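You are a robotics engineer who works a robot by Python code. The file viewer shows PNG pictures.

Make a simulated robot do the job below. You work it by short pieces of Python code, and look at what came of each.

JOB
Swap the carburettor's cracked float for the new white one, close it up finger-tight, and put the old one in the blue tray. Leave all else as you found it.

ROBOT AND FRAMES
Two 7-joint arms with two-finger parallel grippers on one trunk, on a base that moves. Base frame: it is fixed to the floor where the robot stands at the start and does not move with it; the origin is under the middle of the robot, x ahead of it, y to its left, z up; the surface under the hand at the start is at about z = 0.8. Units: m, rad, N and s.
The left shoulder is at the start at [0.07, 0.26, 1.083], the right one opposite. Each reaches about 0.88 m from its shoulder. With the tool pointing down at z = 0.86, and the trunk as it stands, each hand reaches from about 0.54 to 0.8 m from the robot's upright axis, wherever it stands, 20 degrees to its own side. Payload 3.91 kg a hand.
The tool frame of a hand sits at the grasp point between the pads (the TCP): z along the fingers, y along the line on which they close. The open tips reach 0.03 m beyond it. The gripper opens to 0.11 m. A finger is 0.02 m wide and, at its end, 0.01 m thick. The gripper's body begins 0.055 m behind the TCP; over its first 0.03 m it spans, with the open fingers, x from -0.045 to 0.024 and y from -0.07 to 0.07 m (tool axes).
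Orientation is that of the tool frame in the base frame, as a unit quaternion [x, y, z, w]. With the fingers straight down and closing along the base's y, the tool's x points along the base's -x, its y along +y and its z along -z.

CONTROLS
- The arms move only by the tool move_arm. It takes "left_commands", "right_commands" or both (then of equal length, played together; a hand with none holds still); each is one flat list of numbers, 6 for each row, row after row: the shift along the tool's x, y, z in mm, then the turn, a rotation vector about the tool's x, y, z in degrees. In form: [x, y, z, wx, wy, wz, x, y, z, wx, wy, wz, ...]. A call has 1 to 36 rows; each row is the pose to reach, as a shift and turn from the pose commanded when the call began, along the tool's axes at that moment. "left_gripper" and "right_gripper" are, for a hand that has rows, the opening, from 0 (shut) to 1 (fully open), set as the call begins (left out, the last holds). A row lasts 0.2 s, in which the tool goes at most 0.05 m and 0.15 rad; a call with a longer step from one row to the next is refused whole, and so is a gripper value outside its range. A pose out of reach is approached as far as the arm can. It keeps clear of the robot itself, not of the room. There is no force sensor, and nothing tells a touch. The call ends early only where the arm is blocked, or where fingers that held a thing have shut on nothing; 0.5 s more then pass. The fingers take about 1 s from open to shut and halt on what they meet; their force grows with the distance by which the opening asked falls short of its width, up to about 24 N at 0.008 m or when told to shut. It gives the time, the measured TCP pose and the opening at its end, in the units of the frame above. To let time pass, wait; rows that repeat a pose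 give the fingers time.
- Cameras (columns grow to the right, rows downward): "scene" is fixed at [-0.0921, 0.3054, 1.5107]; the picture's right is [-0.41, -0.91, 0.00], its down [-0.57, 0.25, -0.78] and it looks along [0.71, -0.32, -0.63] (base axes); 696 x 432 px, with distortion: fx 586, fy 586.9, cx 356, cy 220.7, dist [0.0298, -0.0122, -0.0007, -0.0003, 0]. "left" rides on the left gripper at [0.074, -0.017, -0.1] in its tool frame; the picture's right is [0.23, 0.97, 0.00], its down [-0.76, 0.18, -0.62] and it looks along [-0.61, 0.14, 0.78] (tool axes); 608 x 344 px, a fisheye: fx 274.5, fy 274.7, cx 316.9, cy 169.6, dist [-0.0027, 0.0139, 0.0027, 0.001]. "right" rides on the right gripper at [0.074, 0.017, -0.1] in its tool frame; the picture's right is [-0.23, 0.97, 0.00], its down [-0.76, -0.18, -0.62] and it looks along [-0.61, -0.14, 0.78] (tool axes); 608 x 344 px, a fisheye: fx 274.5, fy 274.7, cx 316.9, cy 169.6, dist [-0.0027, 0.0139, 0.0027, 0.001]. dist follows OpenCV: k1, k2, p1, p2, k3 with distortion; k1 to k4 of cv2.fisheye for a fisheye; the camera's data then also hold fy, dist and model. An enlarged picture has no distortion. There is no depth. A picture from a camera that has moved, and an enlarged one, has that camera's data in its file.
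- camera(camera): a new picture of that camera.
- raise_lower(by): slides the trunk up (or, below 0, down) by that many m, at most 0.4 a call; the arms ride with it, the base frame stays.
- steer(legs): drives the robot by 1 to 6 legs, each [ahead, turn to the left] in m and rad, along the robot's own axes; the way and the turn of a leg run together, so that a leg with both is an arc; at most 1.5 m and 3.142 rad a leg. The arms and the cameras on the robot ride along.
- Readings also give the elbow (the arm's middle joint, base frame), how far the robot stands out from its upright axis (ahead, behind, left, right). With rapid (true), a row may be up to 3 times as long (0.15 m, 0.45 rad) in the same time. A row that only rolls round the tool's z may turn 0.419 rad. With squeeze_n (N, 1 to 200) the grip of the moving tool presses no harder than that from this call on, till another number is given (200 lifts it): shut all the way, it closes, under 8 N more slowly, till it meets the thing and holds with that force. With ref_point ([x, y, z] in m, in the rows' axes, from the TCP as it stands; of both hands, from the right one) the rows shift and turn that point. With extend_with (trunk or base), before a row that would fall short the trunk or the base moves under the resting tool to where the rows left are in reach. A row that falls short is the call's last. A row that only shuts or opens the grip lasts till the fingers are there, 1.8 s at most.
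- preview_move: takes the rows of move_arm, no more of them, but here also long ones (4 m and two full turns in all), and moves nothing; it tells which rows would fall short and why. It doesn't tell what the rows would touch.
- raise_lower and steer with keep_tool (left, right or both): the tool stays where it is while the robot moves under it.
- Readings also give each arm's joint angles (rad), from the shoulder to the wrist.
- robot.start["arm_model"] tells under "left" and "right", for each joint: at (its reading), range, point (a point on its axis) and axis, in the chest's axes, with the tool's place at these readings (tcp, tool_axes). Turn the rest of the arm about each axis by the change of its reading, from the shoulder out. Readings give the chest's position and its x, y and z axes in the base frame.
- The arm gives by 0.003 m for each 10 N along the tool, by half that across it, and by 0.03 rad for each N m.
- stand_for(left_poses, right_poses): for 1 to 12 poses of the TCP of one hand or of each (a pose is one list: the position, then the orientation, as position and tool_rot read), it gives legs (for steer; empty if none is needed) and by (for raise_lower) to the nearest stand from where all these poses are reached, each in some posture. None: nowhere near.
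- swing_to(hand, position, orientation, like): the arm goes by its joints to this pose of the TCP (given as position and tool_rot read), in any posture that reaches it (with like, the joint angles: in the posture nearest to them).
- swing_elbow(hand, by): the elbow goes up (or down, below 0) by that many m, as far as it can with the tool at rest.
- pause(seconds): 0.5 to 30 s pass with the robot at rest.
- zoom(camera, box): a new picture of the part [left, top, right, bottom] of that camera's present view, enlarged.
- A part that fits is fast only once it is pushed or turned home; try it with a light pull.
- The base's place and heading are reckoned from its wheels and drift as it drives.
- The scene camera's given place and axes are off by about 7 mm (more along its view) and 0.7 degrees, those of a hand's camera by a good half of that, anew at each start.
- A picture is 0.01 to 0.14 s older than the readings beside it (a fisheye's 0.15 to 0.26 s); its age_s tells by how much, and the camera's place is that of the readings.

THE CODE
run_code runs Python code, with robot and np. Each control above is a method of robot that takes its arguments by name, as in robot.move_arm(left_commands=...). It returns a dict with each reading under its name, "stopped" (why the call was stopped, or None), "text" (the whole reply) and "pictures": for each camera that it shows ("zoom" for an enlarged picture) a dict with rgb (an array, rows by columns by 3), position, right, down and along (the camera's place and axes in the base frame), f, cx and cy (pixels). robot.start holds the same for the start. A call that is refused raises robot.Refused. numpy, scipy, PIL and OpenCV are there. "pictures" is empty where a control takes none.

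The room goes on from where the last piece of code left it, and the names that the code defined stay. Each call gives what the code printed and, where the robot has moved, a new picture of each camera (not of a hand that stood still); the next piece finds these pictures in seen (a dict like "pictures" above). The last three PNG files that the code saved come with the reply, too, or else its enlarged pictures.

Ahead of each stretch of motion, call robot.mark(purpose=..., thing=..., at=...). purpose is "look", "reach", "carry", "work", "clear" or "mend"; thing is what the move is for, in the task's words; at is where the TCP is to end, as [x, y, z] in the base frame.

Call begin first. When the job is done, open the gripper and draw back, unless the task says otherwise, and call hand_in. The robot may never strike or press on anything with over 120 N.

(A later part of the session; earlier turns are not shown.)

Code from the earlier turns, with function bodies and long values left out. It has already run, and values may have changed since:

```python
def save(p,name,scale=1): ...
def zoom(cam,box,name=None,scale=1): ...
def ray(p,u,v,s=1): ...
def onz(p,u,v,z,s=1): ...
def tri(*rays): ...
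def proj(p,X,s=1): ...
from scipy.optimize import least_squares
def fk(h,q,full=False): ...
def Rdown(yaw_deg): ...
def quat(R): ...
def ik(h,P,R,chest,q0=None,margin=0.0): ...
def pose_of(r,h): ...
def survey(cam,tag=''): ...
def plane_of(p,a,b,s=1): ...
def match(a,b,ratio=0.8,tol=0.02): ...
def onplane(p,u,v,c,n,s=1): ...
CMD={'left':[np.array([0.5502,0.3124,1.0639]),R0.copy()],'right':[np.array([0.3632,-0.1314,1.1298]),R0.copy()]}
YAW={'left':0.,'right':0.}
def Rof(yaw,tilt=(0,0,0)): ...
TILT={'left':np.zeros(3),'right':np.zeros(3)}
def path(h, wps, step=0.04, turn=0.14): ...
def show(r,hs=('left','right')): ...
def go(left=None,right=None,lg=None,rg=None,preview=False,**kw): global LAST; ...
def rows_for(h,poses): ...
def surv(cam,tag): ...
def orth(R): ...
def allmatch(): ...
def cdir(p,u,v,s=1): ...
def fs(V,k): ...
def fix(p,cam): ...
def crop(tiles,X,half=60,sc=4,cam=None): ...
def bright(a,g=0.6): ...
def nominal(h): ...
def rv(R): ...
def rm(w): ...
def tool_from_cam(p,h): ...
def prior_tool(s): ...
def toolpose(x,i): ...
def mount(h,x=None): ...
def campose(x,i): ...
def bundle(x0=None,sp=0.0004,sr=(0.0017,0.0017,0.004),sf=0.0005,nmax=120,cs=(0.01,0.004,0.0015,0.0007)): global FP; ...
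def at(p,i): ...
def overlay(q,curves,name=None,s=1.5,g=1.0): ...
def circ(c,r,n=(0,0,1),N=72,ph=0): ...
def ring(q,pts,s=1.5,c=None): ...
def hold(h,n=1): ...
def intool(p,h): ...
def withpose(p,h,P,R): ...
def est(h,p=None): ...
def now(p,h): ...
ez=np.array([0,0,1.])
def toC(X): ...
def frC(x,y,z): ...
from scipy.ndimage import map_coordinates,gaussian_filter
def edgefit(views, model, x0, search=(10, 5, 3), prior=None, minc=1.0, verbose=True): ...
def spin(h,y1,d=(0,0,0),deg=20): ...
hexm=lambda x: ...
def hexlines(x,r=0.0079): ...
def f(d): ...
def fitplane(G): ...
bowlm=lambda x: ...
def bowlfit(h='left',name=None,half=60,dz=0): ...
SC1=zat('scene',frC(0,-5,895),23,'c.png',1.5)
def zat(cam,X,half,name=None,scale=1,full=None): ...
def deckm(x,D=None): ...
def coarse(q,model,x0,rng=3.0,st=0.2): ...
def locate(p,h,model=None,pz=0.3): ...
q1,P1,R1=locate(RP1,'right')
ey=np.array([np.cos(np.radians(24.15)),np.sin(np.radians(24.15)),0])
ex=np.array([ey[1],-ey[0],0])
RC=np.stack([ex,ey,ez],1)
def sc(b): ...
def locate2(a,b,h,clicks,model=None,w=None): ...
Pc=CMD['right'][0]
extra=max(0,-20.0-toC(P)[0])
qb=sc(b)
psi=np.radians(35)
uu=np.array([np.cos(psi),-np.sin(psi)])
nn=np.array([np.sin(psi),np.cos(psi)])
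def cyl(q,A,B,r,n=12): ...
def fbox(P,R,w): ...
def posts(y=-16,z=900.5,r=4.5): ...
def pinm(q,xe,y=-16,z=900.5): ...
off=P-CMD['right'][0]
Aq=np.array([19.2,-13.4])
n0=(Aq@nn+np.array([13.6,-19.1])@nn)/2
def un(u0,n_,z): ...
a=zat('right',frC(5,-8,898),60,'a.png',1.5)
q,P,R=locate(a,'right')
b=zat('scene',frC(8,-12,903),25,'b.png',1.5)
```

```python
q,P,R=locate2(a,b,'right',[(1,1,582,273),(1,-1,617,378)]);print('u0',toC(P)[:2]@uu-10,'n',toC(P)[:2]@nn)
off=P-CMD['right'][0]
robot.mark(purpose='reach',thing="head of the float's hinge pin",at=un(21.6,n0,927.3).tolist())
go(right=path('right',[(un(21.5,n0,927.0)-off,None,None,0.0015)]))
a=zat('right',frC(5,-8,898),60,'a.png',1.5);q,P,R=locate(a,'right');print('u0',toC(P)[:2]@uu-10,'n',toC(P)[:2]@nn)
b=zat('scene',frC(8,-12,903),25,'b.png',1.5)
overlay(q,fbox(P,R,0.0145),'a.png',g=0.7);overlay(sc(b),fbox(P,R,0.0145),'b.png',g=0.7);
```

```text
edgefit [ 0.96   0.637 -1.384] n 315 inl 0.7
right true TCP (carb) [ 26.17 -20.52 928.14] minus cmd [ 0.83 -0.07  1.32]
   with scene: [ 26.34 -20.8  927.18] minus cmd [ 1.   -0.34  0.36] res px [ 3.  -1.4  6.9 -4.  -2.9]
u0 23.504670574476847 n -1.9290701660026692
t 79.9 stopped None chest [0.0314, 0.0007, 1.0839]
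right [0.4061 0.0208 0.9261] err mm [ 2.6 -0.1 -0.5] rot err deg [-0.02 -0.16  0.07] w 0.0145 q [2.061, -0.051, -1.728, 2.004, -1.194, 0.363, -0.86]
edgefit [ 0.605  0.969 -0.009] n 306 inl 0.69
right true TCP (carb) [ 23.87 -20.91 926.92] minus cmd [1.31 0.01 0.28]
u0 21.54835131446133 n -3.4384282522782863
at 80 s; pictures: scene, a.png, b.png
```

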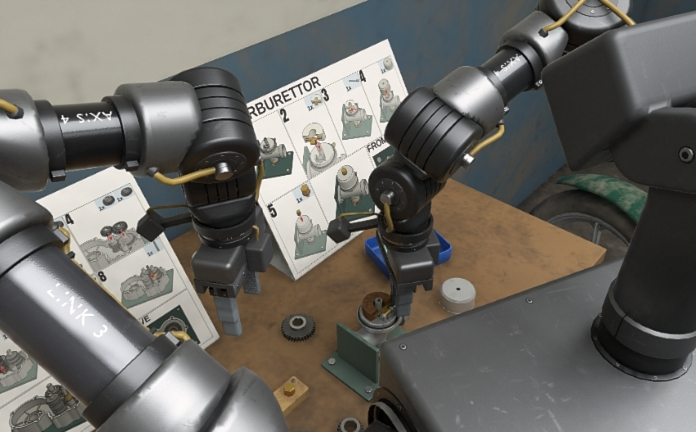

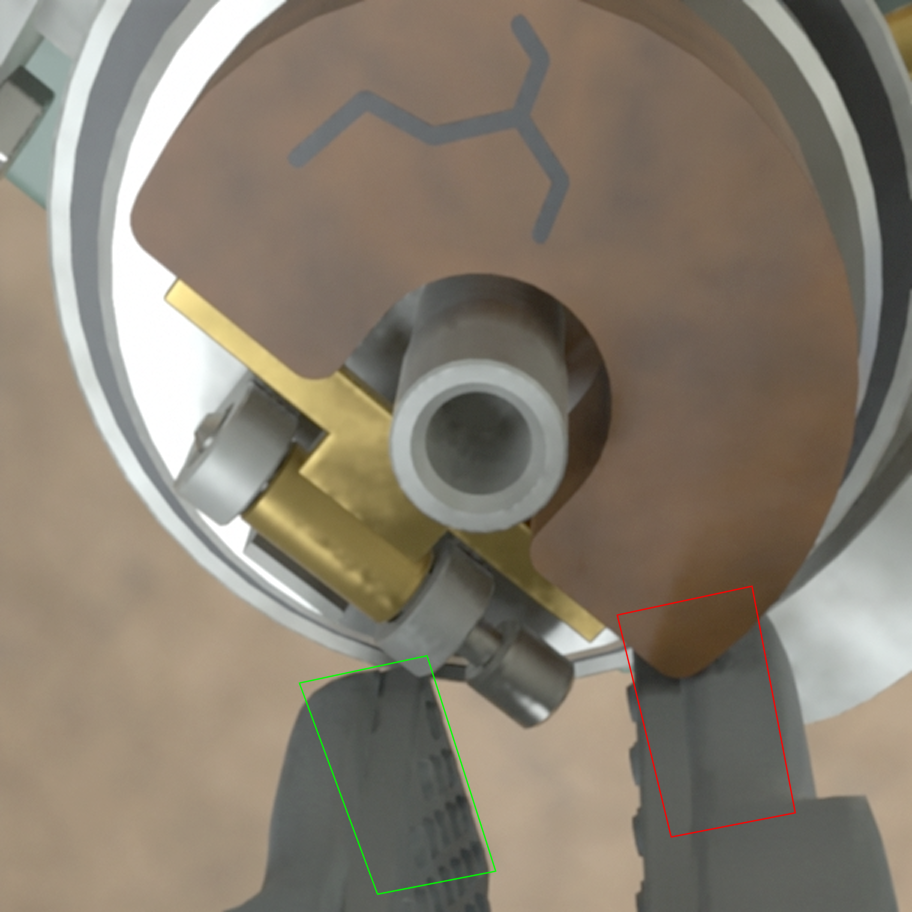

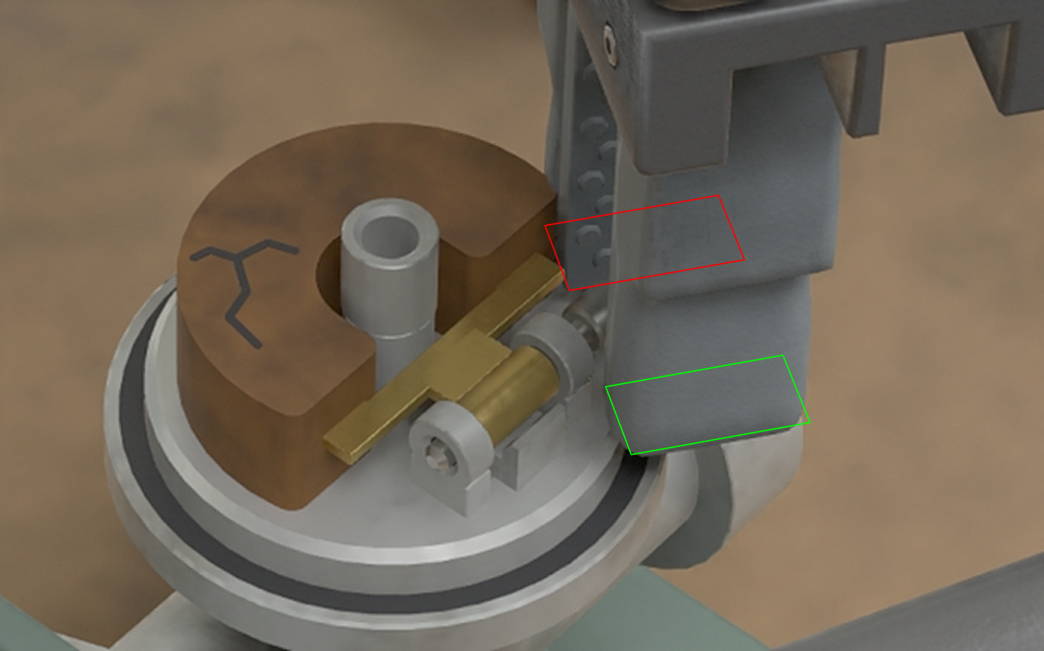

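```python
def lookR(w=None,X=(8,-10,898),half=60):
    global a,b,q,P,R
    a=zat('right',frC(*X),half);q,P,R=locate(a,'right')
    b=zat('scene',frC(X[0]+2,-12,903),25)
    overlay(q,[],'a.png',g=0.7);overlay(sc(b),[],'b.png',g=0.7)
robot.mark(purpose='reach',thing="head of the float's hinge pin",at=CMD['right'][0].tolist())
go(right=hold('right'),rg=0.0,squeeze_n=7.5)
lookR();print('u0',toC(P)[:2]@uu-10,'n',toC(P)[:2]@nn)
```

```text
t 80.9 stopped None chest [0.0314, 0.0005, 1.0839]
right [0.4064 0.0211 0.9263] err mm [ 2.9  0.2 -0.3] rot err deg [-0.02 -0.16  0.07] w 0.0067 q [2.061, -0.052, -1.728, 2.0, -1.196, 0.367, -0.862]
edgefit [ 0.664 -0.341  0.026] n 287 inl 0.68
right true TCP (carb) [ 22.57 -20.2  927.01] minus cmd [0.   0.73 0.37]
u0 20.070298297668078 n -3.5992579484770597
at 81 s; pictures: scene, right, a.png, b.png
```

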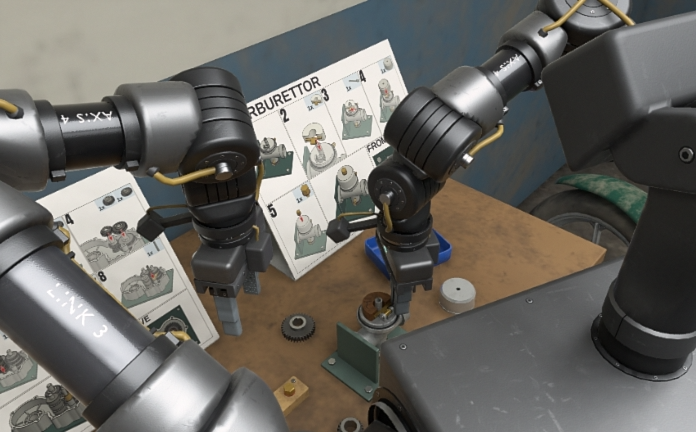

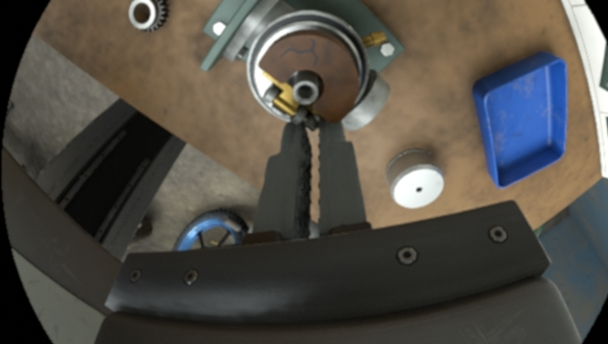

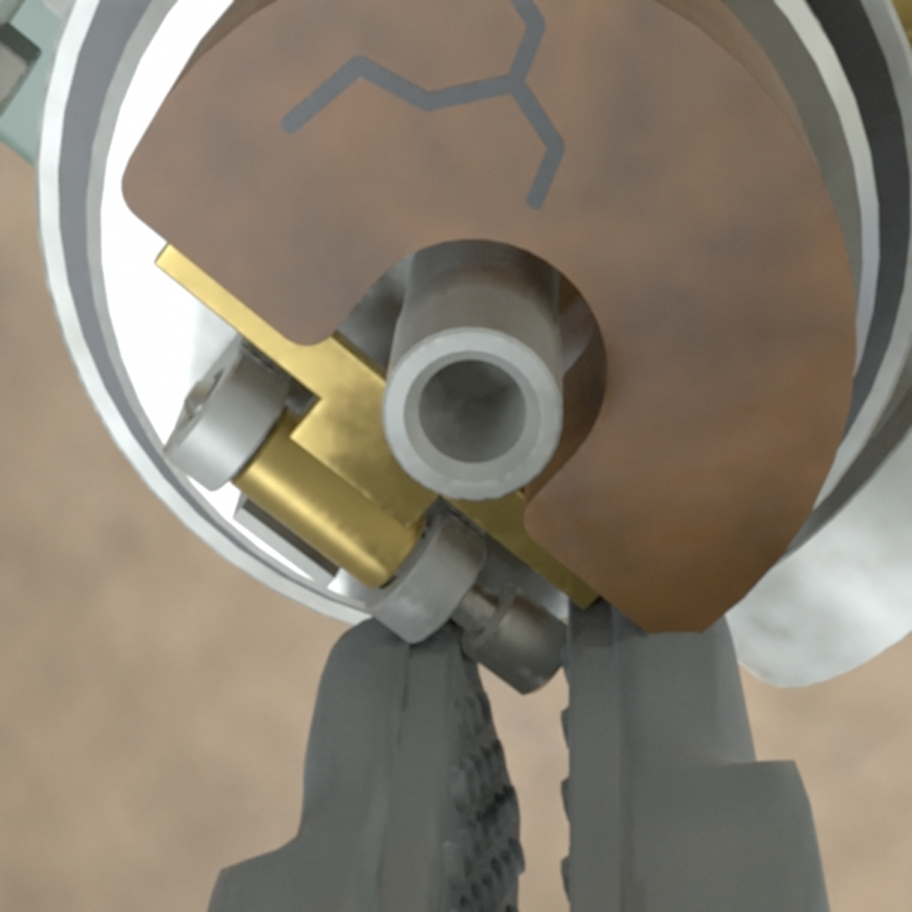

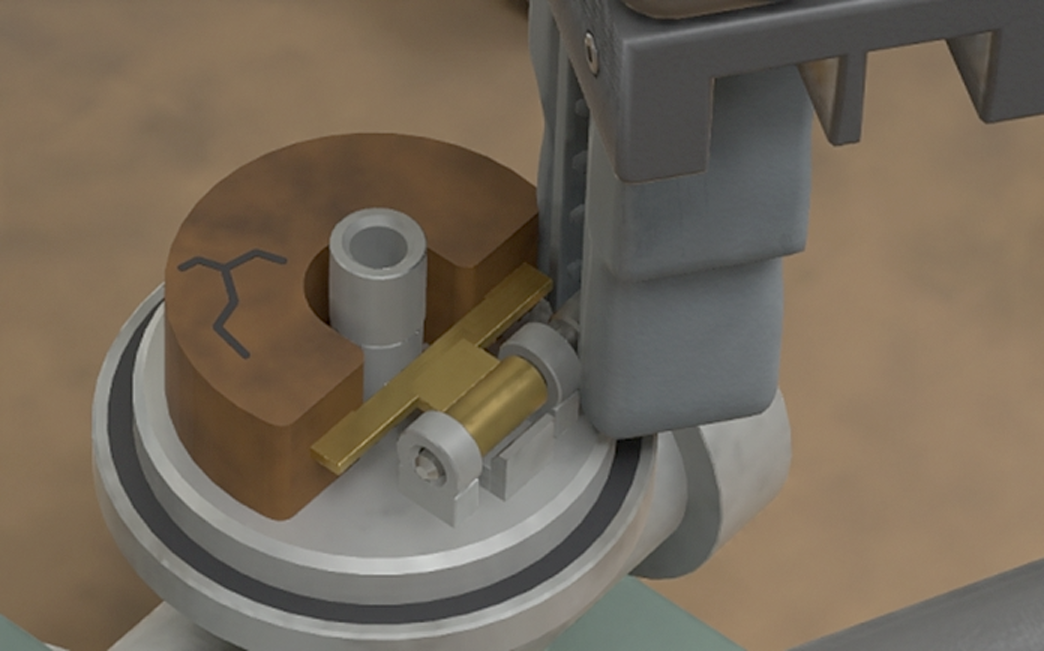

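```python
Pc=CMD['right'][0]
robot.mark(purpose='work',thing="float's hinge pin, drawn out",at=(Pc+ex*0.009).tolist())
go(right=path('right',[(Pc+ex*0.009,None,None,0.0013)]))
lookR(X=(12,-10,898))
```

```text
t 82.7 stopped None chest [0.0314, 0.0005, 1.0839]
right [0.4093 0.0131 0.926 ] err mm [ 2.1  0.5 -0.6] rot err deg [-0.02 -0.16  0.07] w 0.0067 q [2.061, -0.03, -1.731, 2.014, -1.196, 0.363, -0.874]
edgefit [ 0.543 -0.691 -0.773] n 331 inl 0.71
right true TCP (carb) [ 31.05 -20.59 927.12] minus cmd [-0.52  0.34  0.48]
at 83 s; pictures: scene, right, a.png, b.png
```

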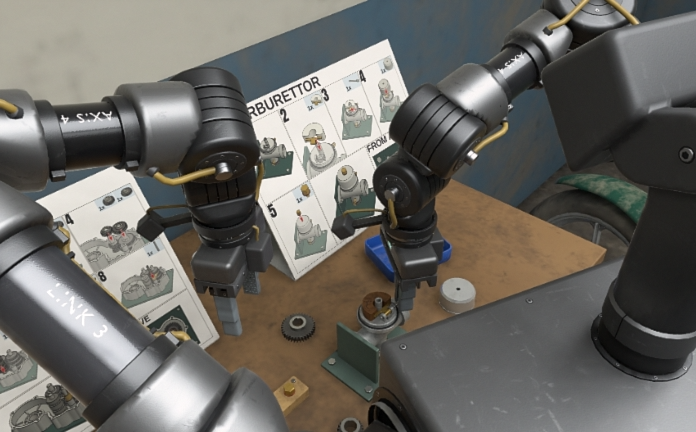

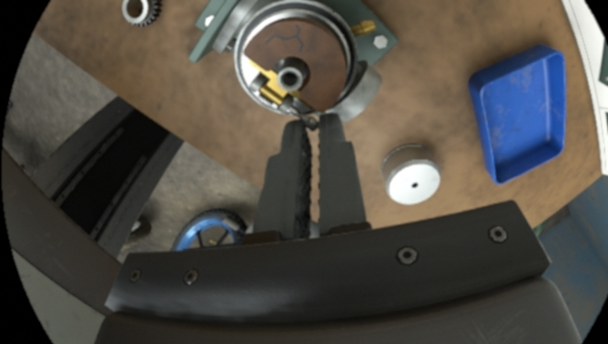

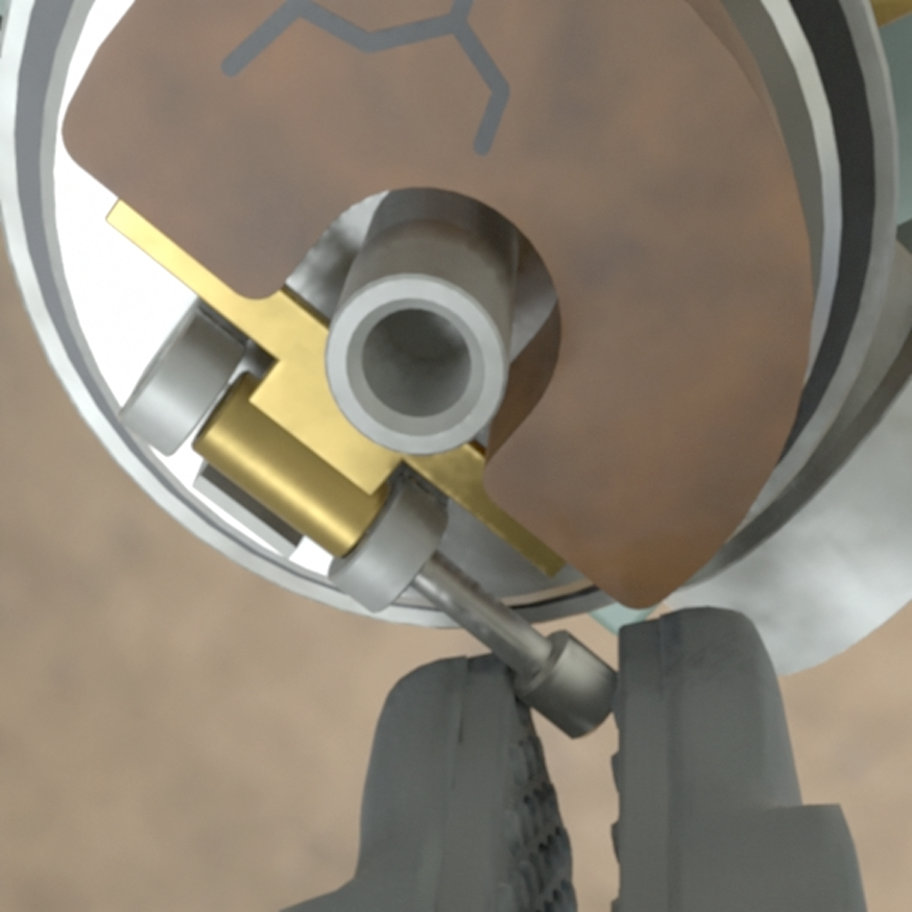

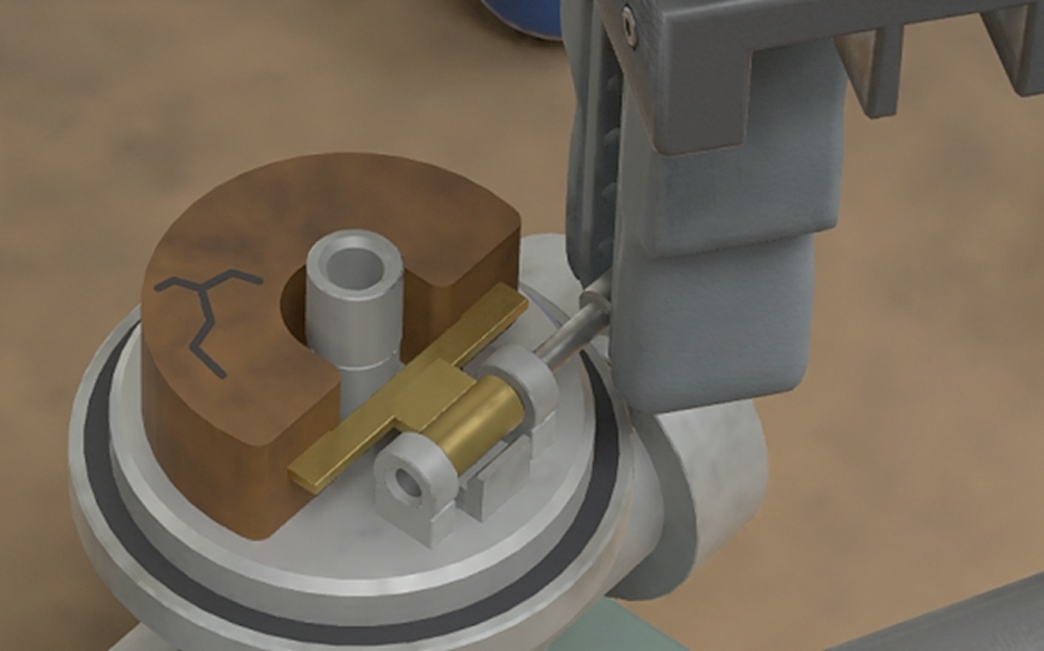

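```python
for n,u in [('end front',(572,737)),('end back',(618,678)),('root front',(520,697)),('root back',(568,633))]: print(n,toC(onz(q,*u,0.9005,1.5)).round(2))
off=P-CMD['right'][0];Pc=CMD['right'][0]
robot.mark(purpose='reach',thing="head of the float's hinge pin",at=frC(34.5,-16,926).tolist())
W=hold('right')
for k in range(1,7):
    s=k/6;ps_=psi*(1-s);rad=7.6+(10.0-7.6)*min(1,s*1.5)
    W.append((frC(24.9+rad*np.cos(ps_),-16.1-rad*np.sin(ps_),927-s)-off,-66.1-np.degrees(ps_),np.zeros(3)))
go(right=W,rg=0.013)
lookR(X=(12,-10,898))
```

```text
end front [ 28.27 -19.38 900.5 ]
end back [ 27.55 -13.37 900.5 ]
root front [ 23.17 -19.34 900.5 ]
root back [ 22.43 -13.03 900.5 ]
t 84.7 stopped None chest [0.0315, 0.0005, 1.0839]
right [0.4145 0.0107 0.9255] err mm [ 1.6 -0.3 -0. ] rot err deg [-0.06 -0.1   0.18] w 0.0128 q [2.079, -0.026, -1.768, 2.002, -1.161, 0.372, -1.506]
edgefit [ 0.303  0.628 -0.117] n 209 inl 0.79
right true TCP (carb) [ 36.39 -16.43 925.76] minus cmd [0.98 0.   0.24]
at 85 s; pictures: scene, right, a.png, b.png
```

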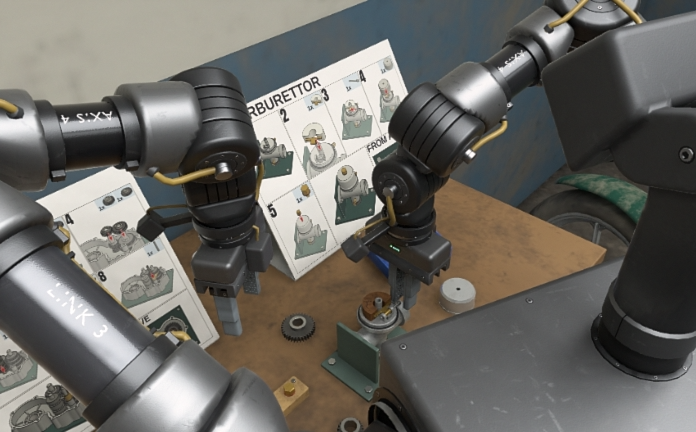

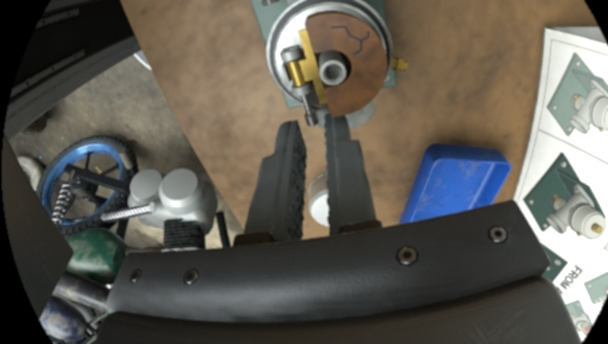

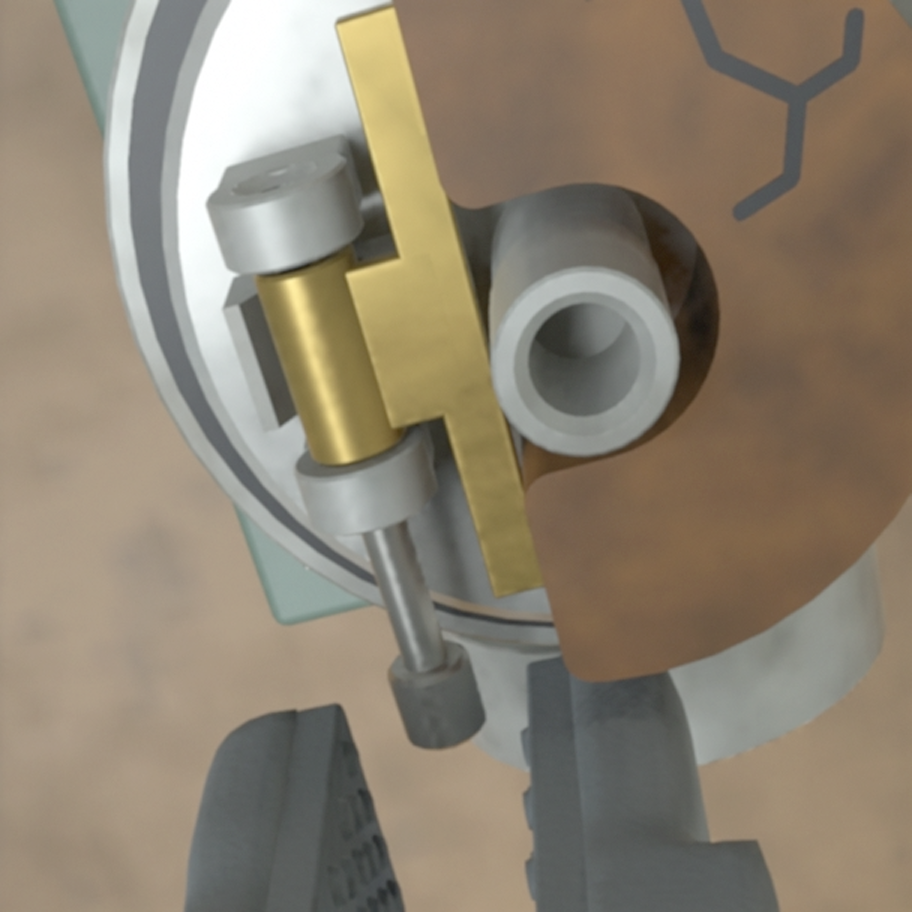

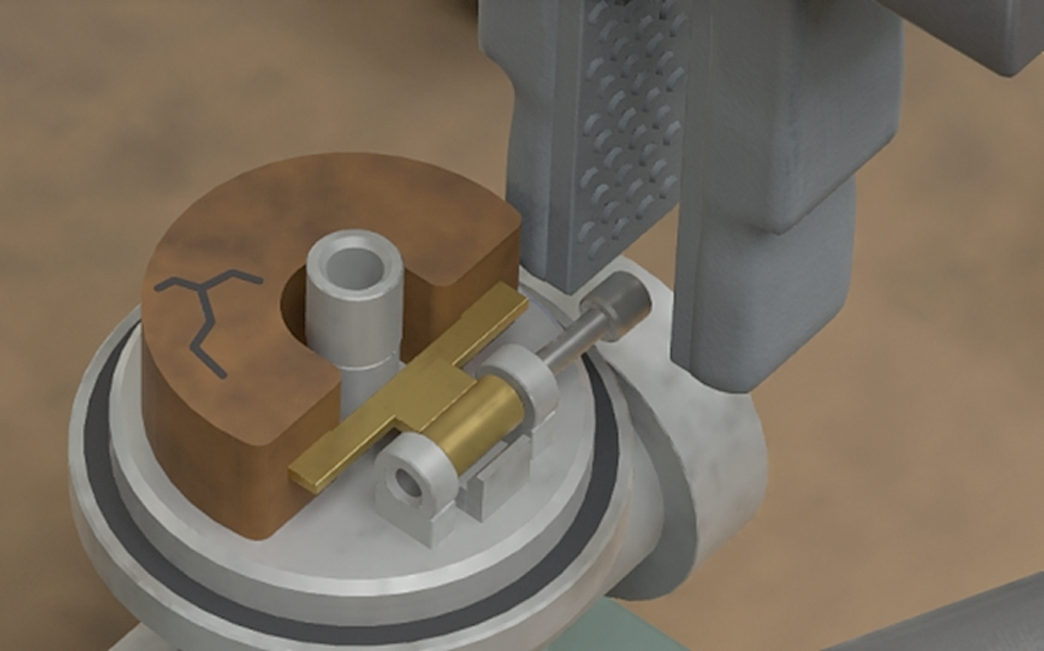

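```python
q,P,R=locate2(a,b,'right',[(1,1,568,293),(1,-1,671,359)])
def edgefit2(views,model,x0,search=(8,5,3,2),prior=None,minc=0.7,verbose=True):
    x=np.array(x0,float);x0=x.copy()
    G=[np.stack([gaussian_filter(q['rgb'][...,k].astype(float),0.8) for k in range(3)],-1) for q in views]
    for S_ in search:
        obs=[]
        for q,g in zip(views,G):
            ob=[]
            for c in model(x,q):
                uv=proj(q,c);t=np.gradient(uv,axis=0);t/=np.linalg.norm(t,axis=1)[:,None]+1e-9;n=np.c_[-t[:,1],t[:,0]]
                ss=np.arange(-S_,S_+0.01,0.25);pts=uv[:,None]+n[:,None]*ss[None,:,None]
                I=np.stack([map_coordinates(g[...,k],[pts[...,1],pts[...,0]],order=3,mode='nearest',prefilter=False) for k in range(3)],-1)
                d=np.linalg.norm(np.gradient(I,axis=1),axis=2)*4/1.73;k=d.argmax(1);H,W=g.shape[:2]
                ok=(d.max(1)>minc)&(k>0)&(k<len(ss)-1)&(uv>3).all(1)&(uv[:,0]<W-3)&(uv[:,1]<H-3)
                ob.append((pts[np.arange(len(k)),k],n,ok))
            obs.append(ob)
        def f(x):
            r=[(((proj(q,c)-p)*n).sum(1))[ok] for q,ob in zip(views,obs) for c,(p,n,ok) in zip(model(x,q),ob)]
            return np.concatenate(r+([(x-x0)/np.array(prior)] if prior is not None else []))
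        s=least_squares(f,x,loss='cauchy',f_scale=max(0.5,S_/6));x=s.x
    if verbose:print('edgefit',x.round(2),'n',len(s.fun),'inl',(np.abs(s.fun)<0.7).mean().round(2))
    return x
def halfcirc(q,c,r,d,front=True,n=14):
    v=q['position']-c;s=np.cross(d,v);s/=np.linalg.norm(s);t=np.cross(s,d);t*=np.sign(t@v)*(1 if front else -1)
    an=np.linspace(0.15,np.pi-0.15,n);return c+r*(np.outer(np.cos(an),s)+np.outer(np.sin(an),t))
def pindir(x): return RC@np.array([1,np.tan(np.radians(x[3])),np.tan(np.radians(x[4]))])
def pin1(x,q):
    S_=frC(*x[:3]);d=pindir(x);d/=np.linalg.norm(d);rh,rs,lh=x[5:8]/1000
    return cyl(q,S_+d*0.0005,S_+d*0.005,rh)+cyl(q,S_-d*0.002,S_-d*0.009,rs,16)+[halfcirc(q,S_+d*lh,rh,d),halfcirc(q,S_,rh,d),halfcirc(q,S_,rs,d)]
qb=sc(b)
S_=toC(tri(ray(q,428,663,1.5),ray(qb,600,316,1.5))[0]);print(S_,toC(tri(ray(q,386,528,1.5),ray(qb,547,358,1.5))[0]))
xp=edgefit2([q,qb],pin1,[*S_,0,0,2.75,1.5,5.6],search=(5,3,2),prior=[1,1,1,3,3,.3,.2,.5])
overlay(q,pin1(xp,q),'c.png',g=0.7)
off=P-CMD['right'][0]
robot.mark(purpose='reach',thing="head of the float's hinge pin",at=frC(33.6,-16,926).tolist())
go(right=path('right',[(frC(33.6,xp[1],926)-off,None,None,0.0015)]))
lookR(X=(12,-10,898))
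```

```text
edgefit [ 0.303  0.628 -0.116] n 209 inl 0.79
right true TCP (carb) [ 36.39 -16.43 925.76] minus cmd [0.98 0.   0.24]
   with scene: [ 36.32 -16.43 926.  ] minus cmd [0.91 0.01 0.48] res px [ 7.   1.   2.2 -3.3  0.7]
[ 23.5597 -15.4649 899.3571] [ 13.0704 -15.7721 900.8721]
edgefit [ 23.3  -15.61 899.2    0.95  -4.34   3.01   1.59   5.75] n 176 inl 0.79
t 85.6 stopped None chest [0.0315, 0.0005, 1.0839]
right [0.4134 0.0137 0.9258] err mm [ 0.9 -0.1  0.3] rot err deg [-0.06 -0.1   0.02] w 0.0128 q [2.08, -0.033, -1.766, 1.997, -1.162, 0.374, -1.501]
edgefit [ 0.525  0.134 -0.29 ] n 202 inl 0.81
right true TCP (carb) [ 33.   -16.   926.49] minus cmd [ 0.3  -0.39  0.97]
at 86 s; pictures: scene, c.png, a.png, b.png
```

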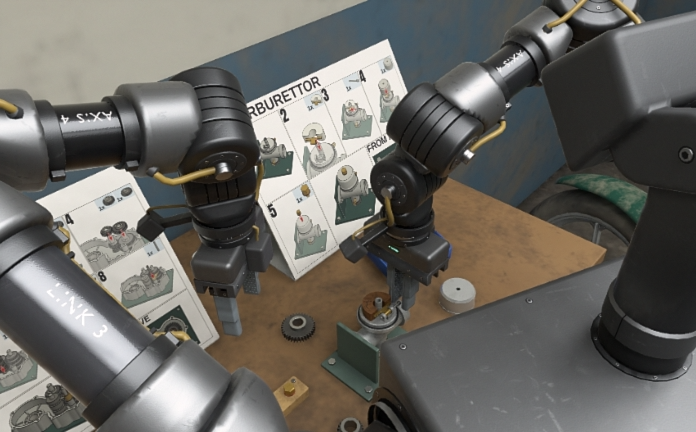

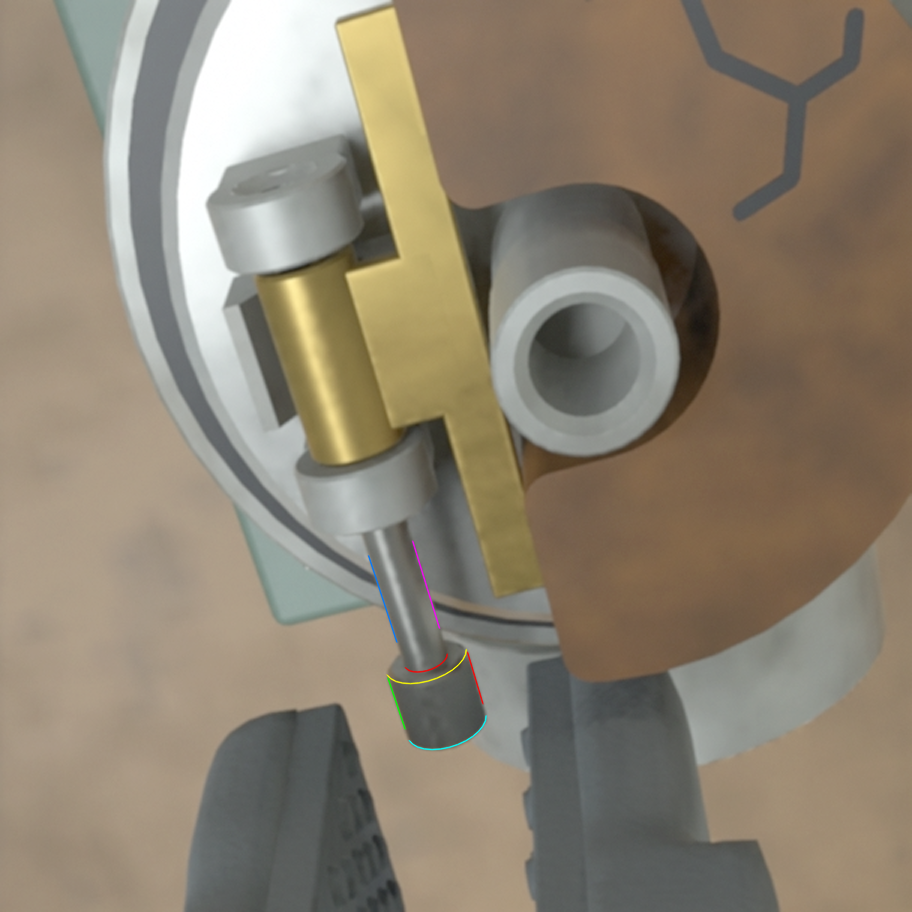

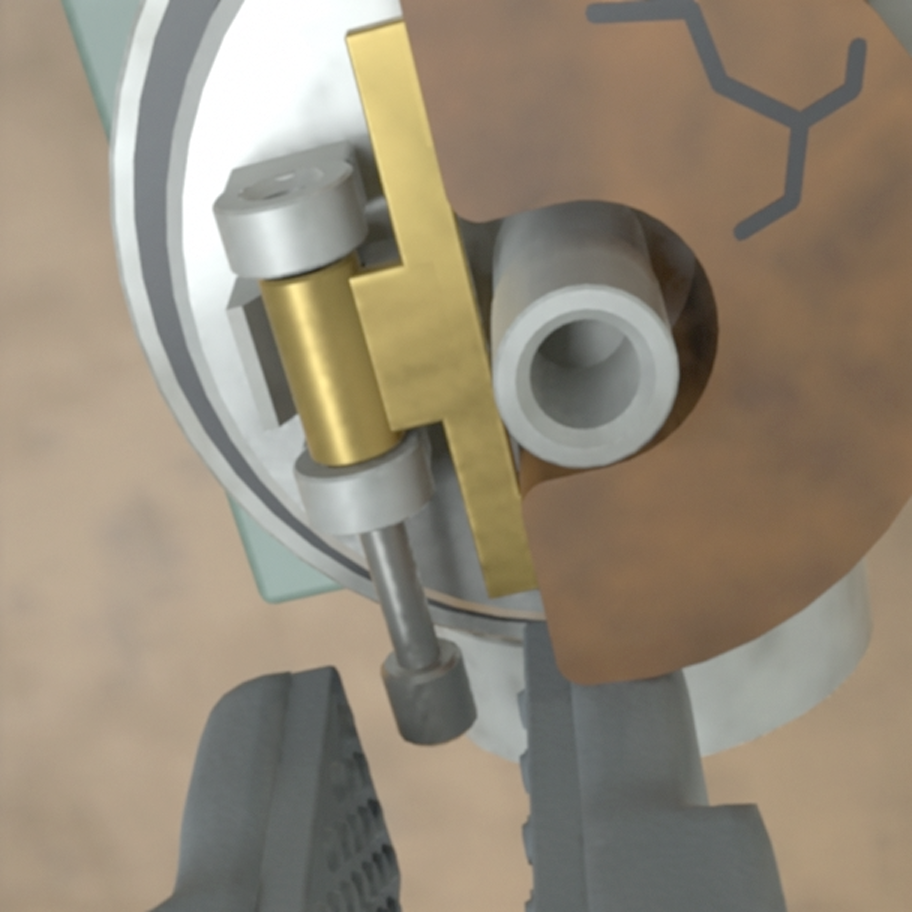

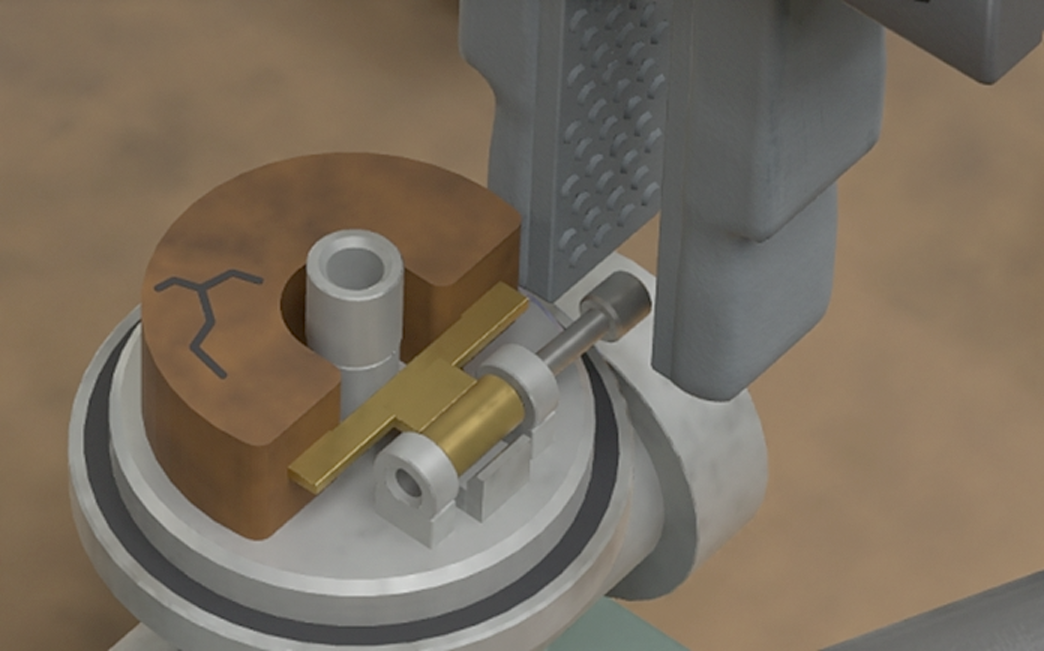

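```python
robot.mark(purpose='reach',thing="head of the float's hinge pin",at=CMD['right'][0].tolist())
go(right=hold('right'),rg=0.0,squeeze_n=12)
lookR(X=(12,-10,898))
```

```text
t 86.7 stopped None chest [0.0314, 0.0005, 1.0839]
right [0.4137 0.0139 0.9257] err mm [1.2 0.1 0.2] rot err deg [-0.1   0.06  0.02] w 0.0052 q [2.08, -0.033, -1.766, 1.993, -1.162, 0.375, -1.504]
edgefit [ 0.523  0.098 -0.178] n 202 inl 0.77
right true TCP (carb) [ 32.92 -15.73 926.29] minus cmd [ 0.23 -0.12  0.77]
at 87 s; pictures: scene, right, a.png, b.png
```

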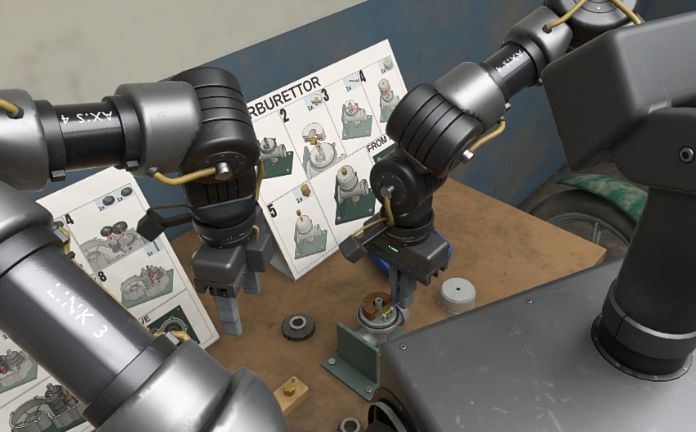

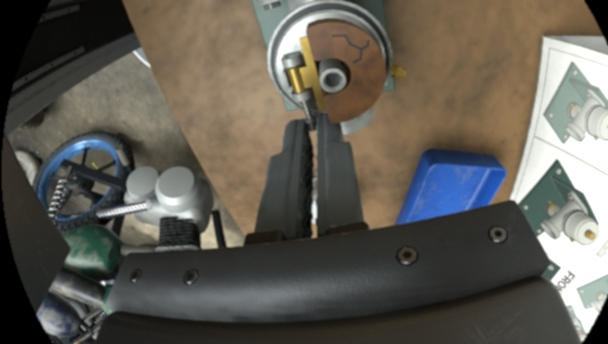

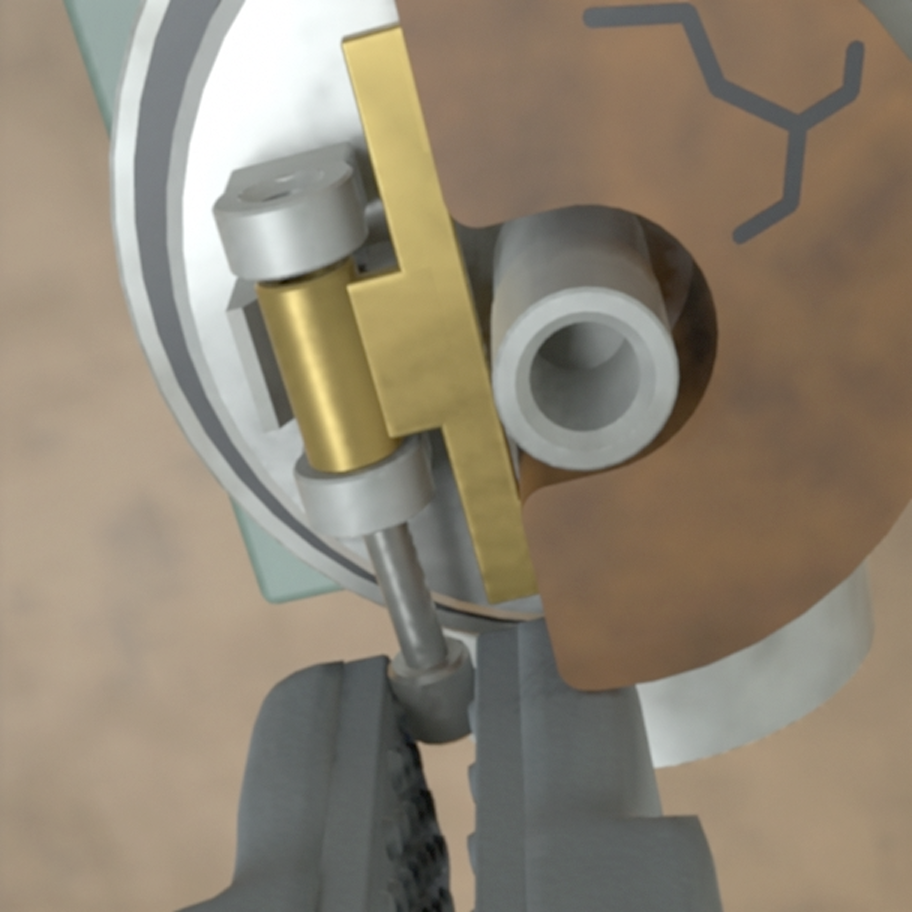

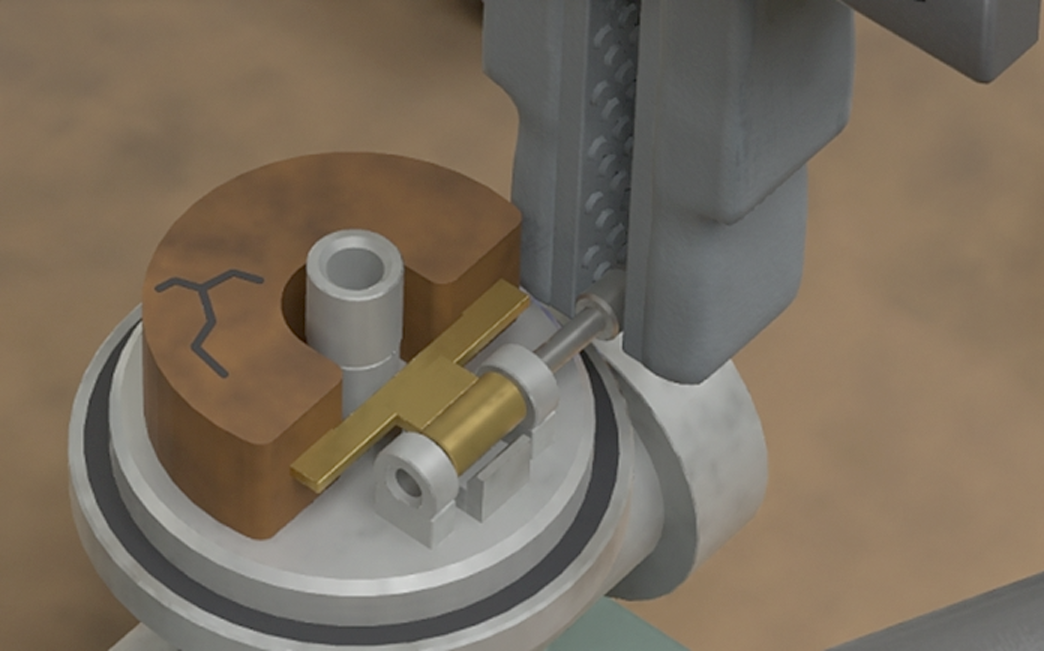

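```python
q,P,R=locate2(a,b,'right',[(1,-1,624,340)])
off=P-CMD['right'][0];piv=frC(8.5,-16,900.3);rel=P-piv;W=[]
for k in range(1,10):
    s=min(1,k/4);t=-ey*4*s
    W.append((piv+rm(np.radians(t))@(rel+(ex-ez*0.07)*0.017*k/9)-off-ey*0.0002*s,YAW['right'],t))
robot.mark(purpose='work',thing="float's hinge pin, drawn out",at=W[-1][0].tolist())
go(right=W)
lookR(X=(14,-8,898),half=66)
```

```text
edgefit [ 0.523  0.099 -0.176] n 202 inl 0.77
right true TCP (carb) [ 32.92 -15.73 926.29] minus cmd [ 0.23 -0.12  0.77]
   with scene: [ 32.47 -15.69 927.72] minus cmd [-0.23 -0.08  2.2 ] res px [-4.4  4.2  4.3]
t 88.8 stopped None chest [0.0305, 0.0017, 1.0824]
right [ 0.4195 -0.0003  0.9275] err mm [ 1.  -0.2  0.4] rot err deg [ 0.04 -0.12  0.12] w 0.0054 q [2.121, -0.047, -1.803, 2.0, -1.176, 0.394, -1.511]
edgefit [ 1.786 -0.77   0.622] n 224 inl 0.75
right true TCP (carb) [ 47.25 -16.79 927.  ] minus cmd [-0.52 -0.98 -0.12]
at 89 s; pictures: scene, right, a.png, b.png
```

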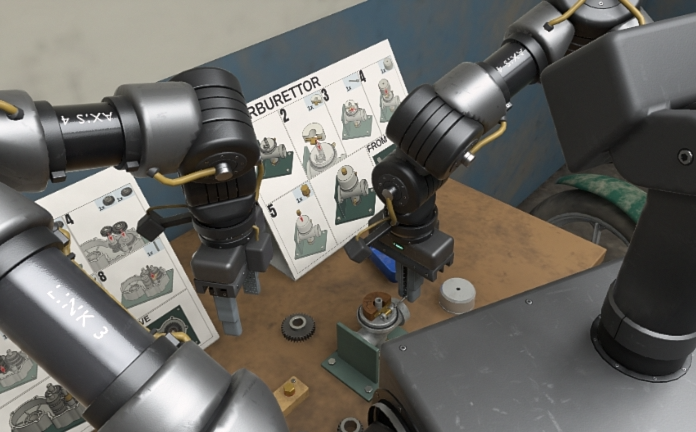

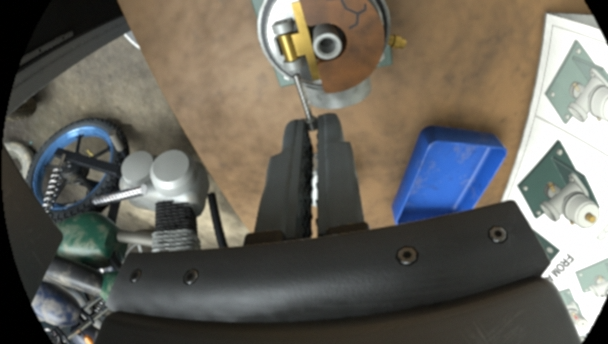

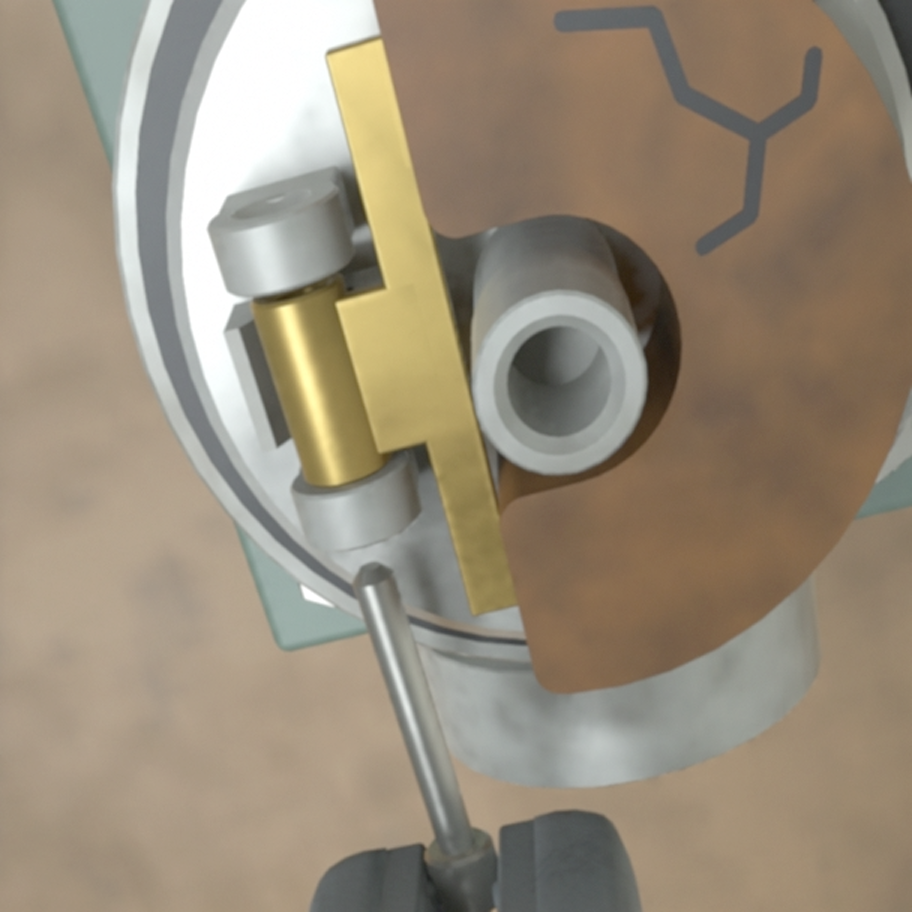

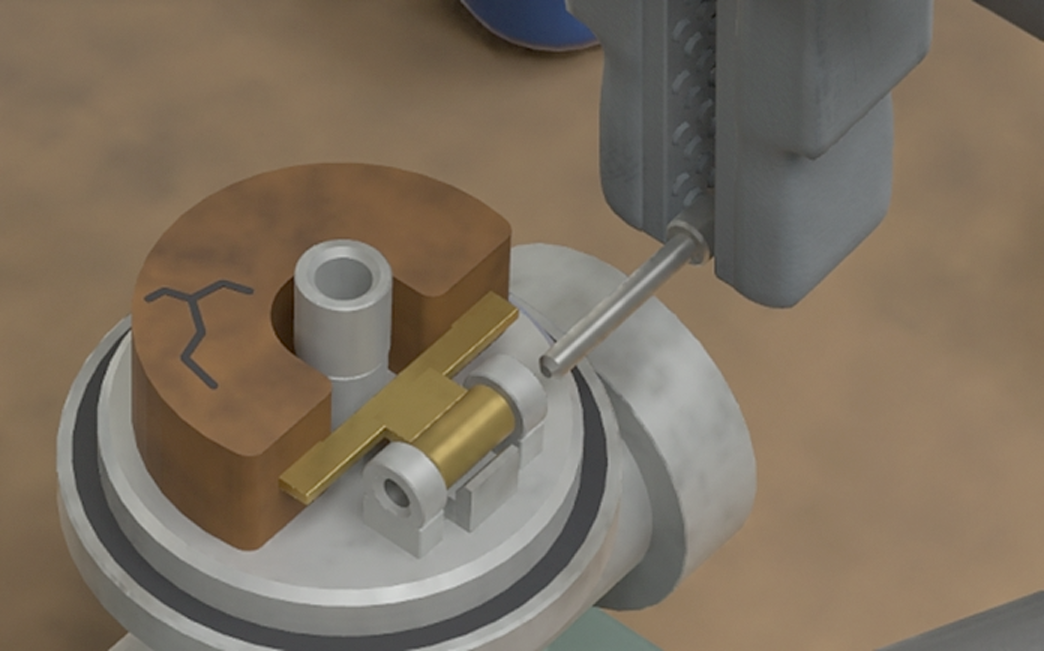

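```python
qb=sc(b)
def pin2(x,q):
    T=frC(*x[:3]);d=pindir(x);d/=np.linalg.norm(d);L=x[5]/1000
    return cyl(q,T+d*0.002,T+d*(L-0.002),0.00158,40)+[halfcirc(q,T+d*L,0.00158,d),halfcirc(q,T+d*L,0.003,d),halfcirc(q,T,0.0008,d,False,8)]
def fitpin(q,qb,ua,ub,sa,sb):
    T=toC(tri(ray(q,*ua,1.5),ray(qb,*ub,1.5))[0]);S_=toC(tri(ray(q,*sa,1.5),ray(qb,*sb,1.5))[0]);d=S_-T;print('tip',T,'shoulder',S_)
    return edgefit2([q,qb],pin2,[*T,np.degrees(d[1]/d[0]),np.degrees(d[2]/d[0]),np.linalg.norm(d)],search=(4,3,2),prior=[.3,1,1,3,3,.3])
xp=fitpin(q,qb,(371,567),(547,365),(457,848),(688,241))
def postm(x,q):
    y1,z1,y2,z2,r=x[:5];r=r/1000;out=[]
    out+=cyl(q,frC(-10,y1,z1),frC(-7,y1,z1),r,8)+cyl(q,frC(7,y2,z2),frC(10,y2,z2),r,8)
    out+=[halfcirc(q,frC(x[5],y1,z1),r,ex),halfcirc(q,frC(x[6],y1,z1),r,ex),halfcirc(q,frC(x[7],y2,z2),r,ex),halfcirc(q,frC(x[8],y2,z2),r,ex)]
    return out
XPOST=edgefit2([q,qb,q1,sc(SC1)],postm,[-16,900.6,-16,900.6,4.5,-10.5,-6.5,6.5,10.5],search=(4,3,2),prior=[1]*9)
def tubem(x,q):
    A=frC(x[4]-6,x[0],x[1]);B=frC(x[4]+6,x[2],x[3]);d=(B-A)/0.012
    return cyl(q,A+d*0.001,B-d*0.001,x[5]/1000,14)+[halfcirc(q,A,x[5]/1000,d),halfcirc(q,B,x[5]/1000,d)]
print('hole',toC(onplane(qb,396,491,frC(-9.8,0,0),ex,1.5)))
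OLDBAR=[toC(tri(ray(q,327,51,1.5),ray(qb,305,496,1.5))[0]),toC(tri(ray(q,474,614,1.5),ray(qb,519,311,1.5))[0])];print('bar',OLDBAR)
overlay(q,pin2(xp,q)+postm(XPOST,q),'a.png',g=0.7);overlay(qb,pin2(xp,qb)+postm(XPOST,qb),'b.png',g=0.7)
PINOUT=dict(cmd=CMD['right'][0].copy(),yaw=YAW['right'],tilt=TILT['right'].copy(),xp=xp.copy(),a=a,b=b,P=P,R=R)
tz=zoom('scene',[350,205,470,295],'c.png',1.5)
```

```text
tip [ 13.8754 -16.7053 901.4073] shoulder [ 39.1197 -16.544  900.78  ]
edgefit [ 14.45 -16.69 900.39   0.72  -0.02  25.31] n 206 inl 0.79
edgefit [-15.99 900.71 -16.09 900.78   4.4  -10.67  -6.71   6.21  10.36] n 300 inl 0.69
hole [ -9.8    -15.8154 900.783 ]
bar [array([-17.7739,  -9.8341, 902.2433]), array([ 18.3624,  -9.8309, 901.9419])]
at 89 s; pictures: a.png, b.png, c.png
```

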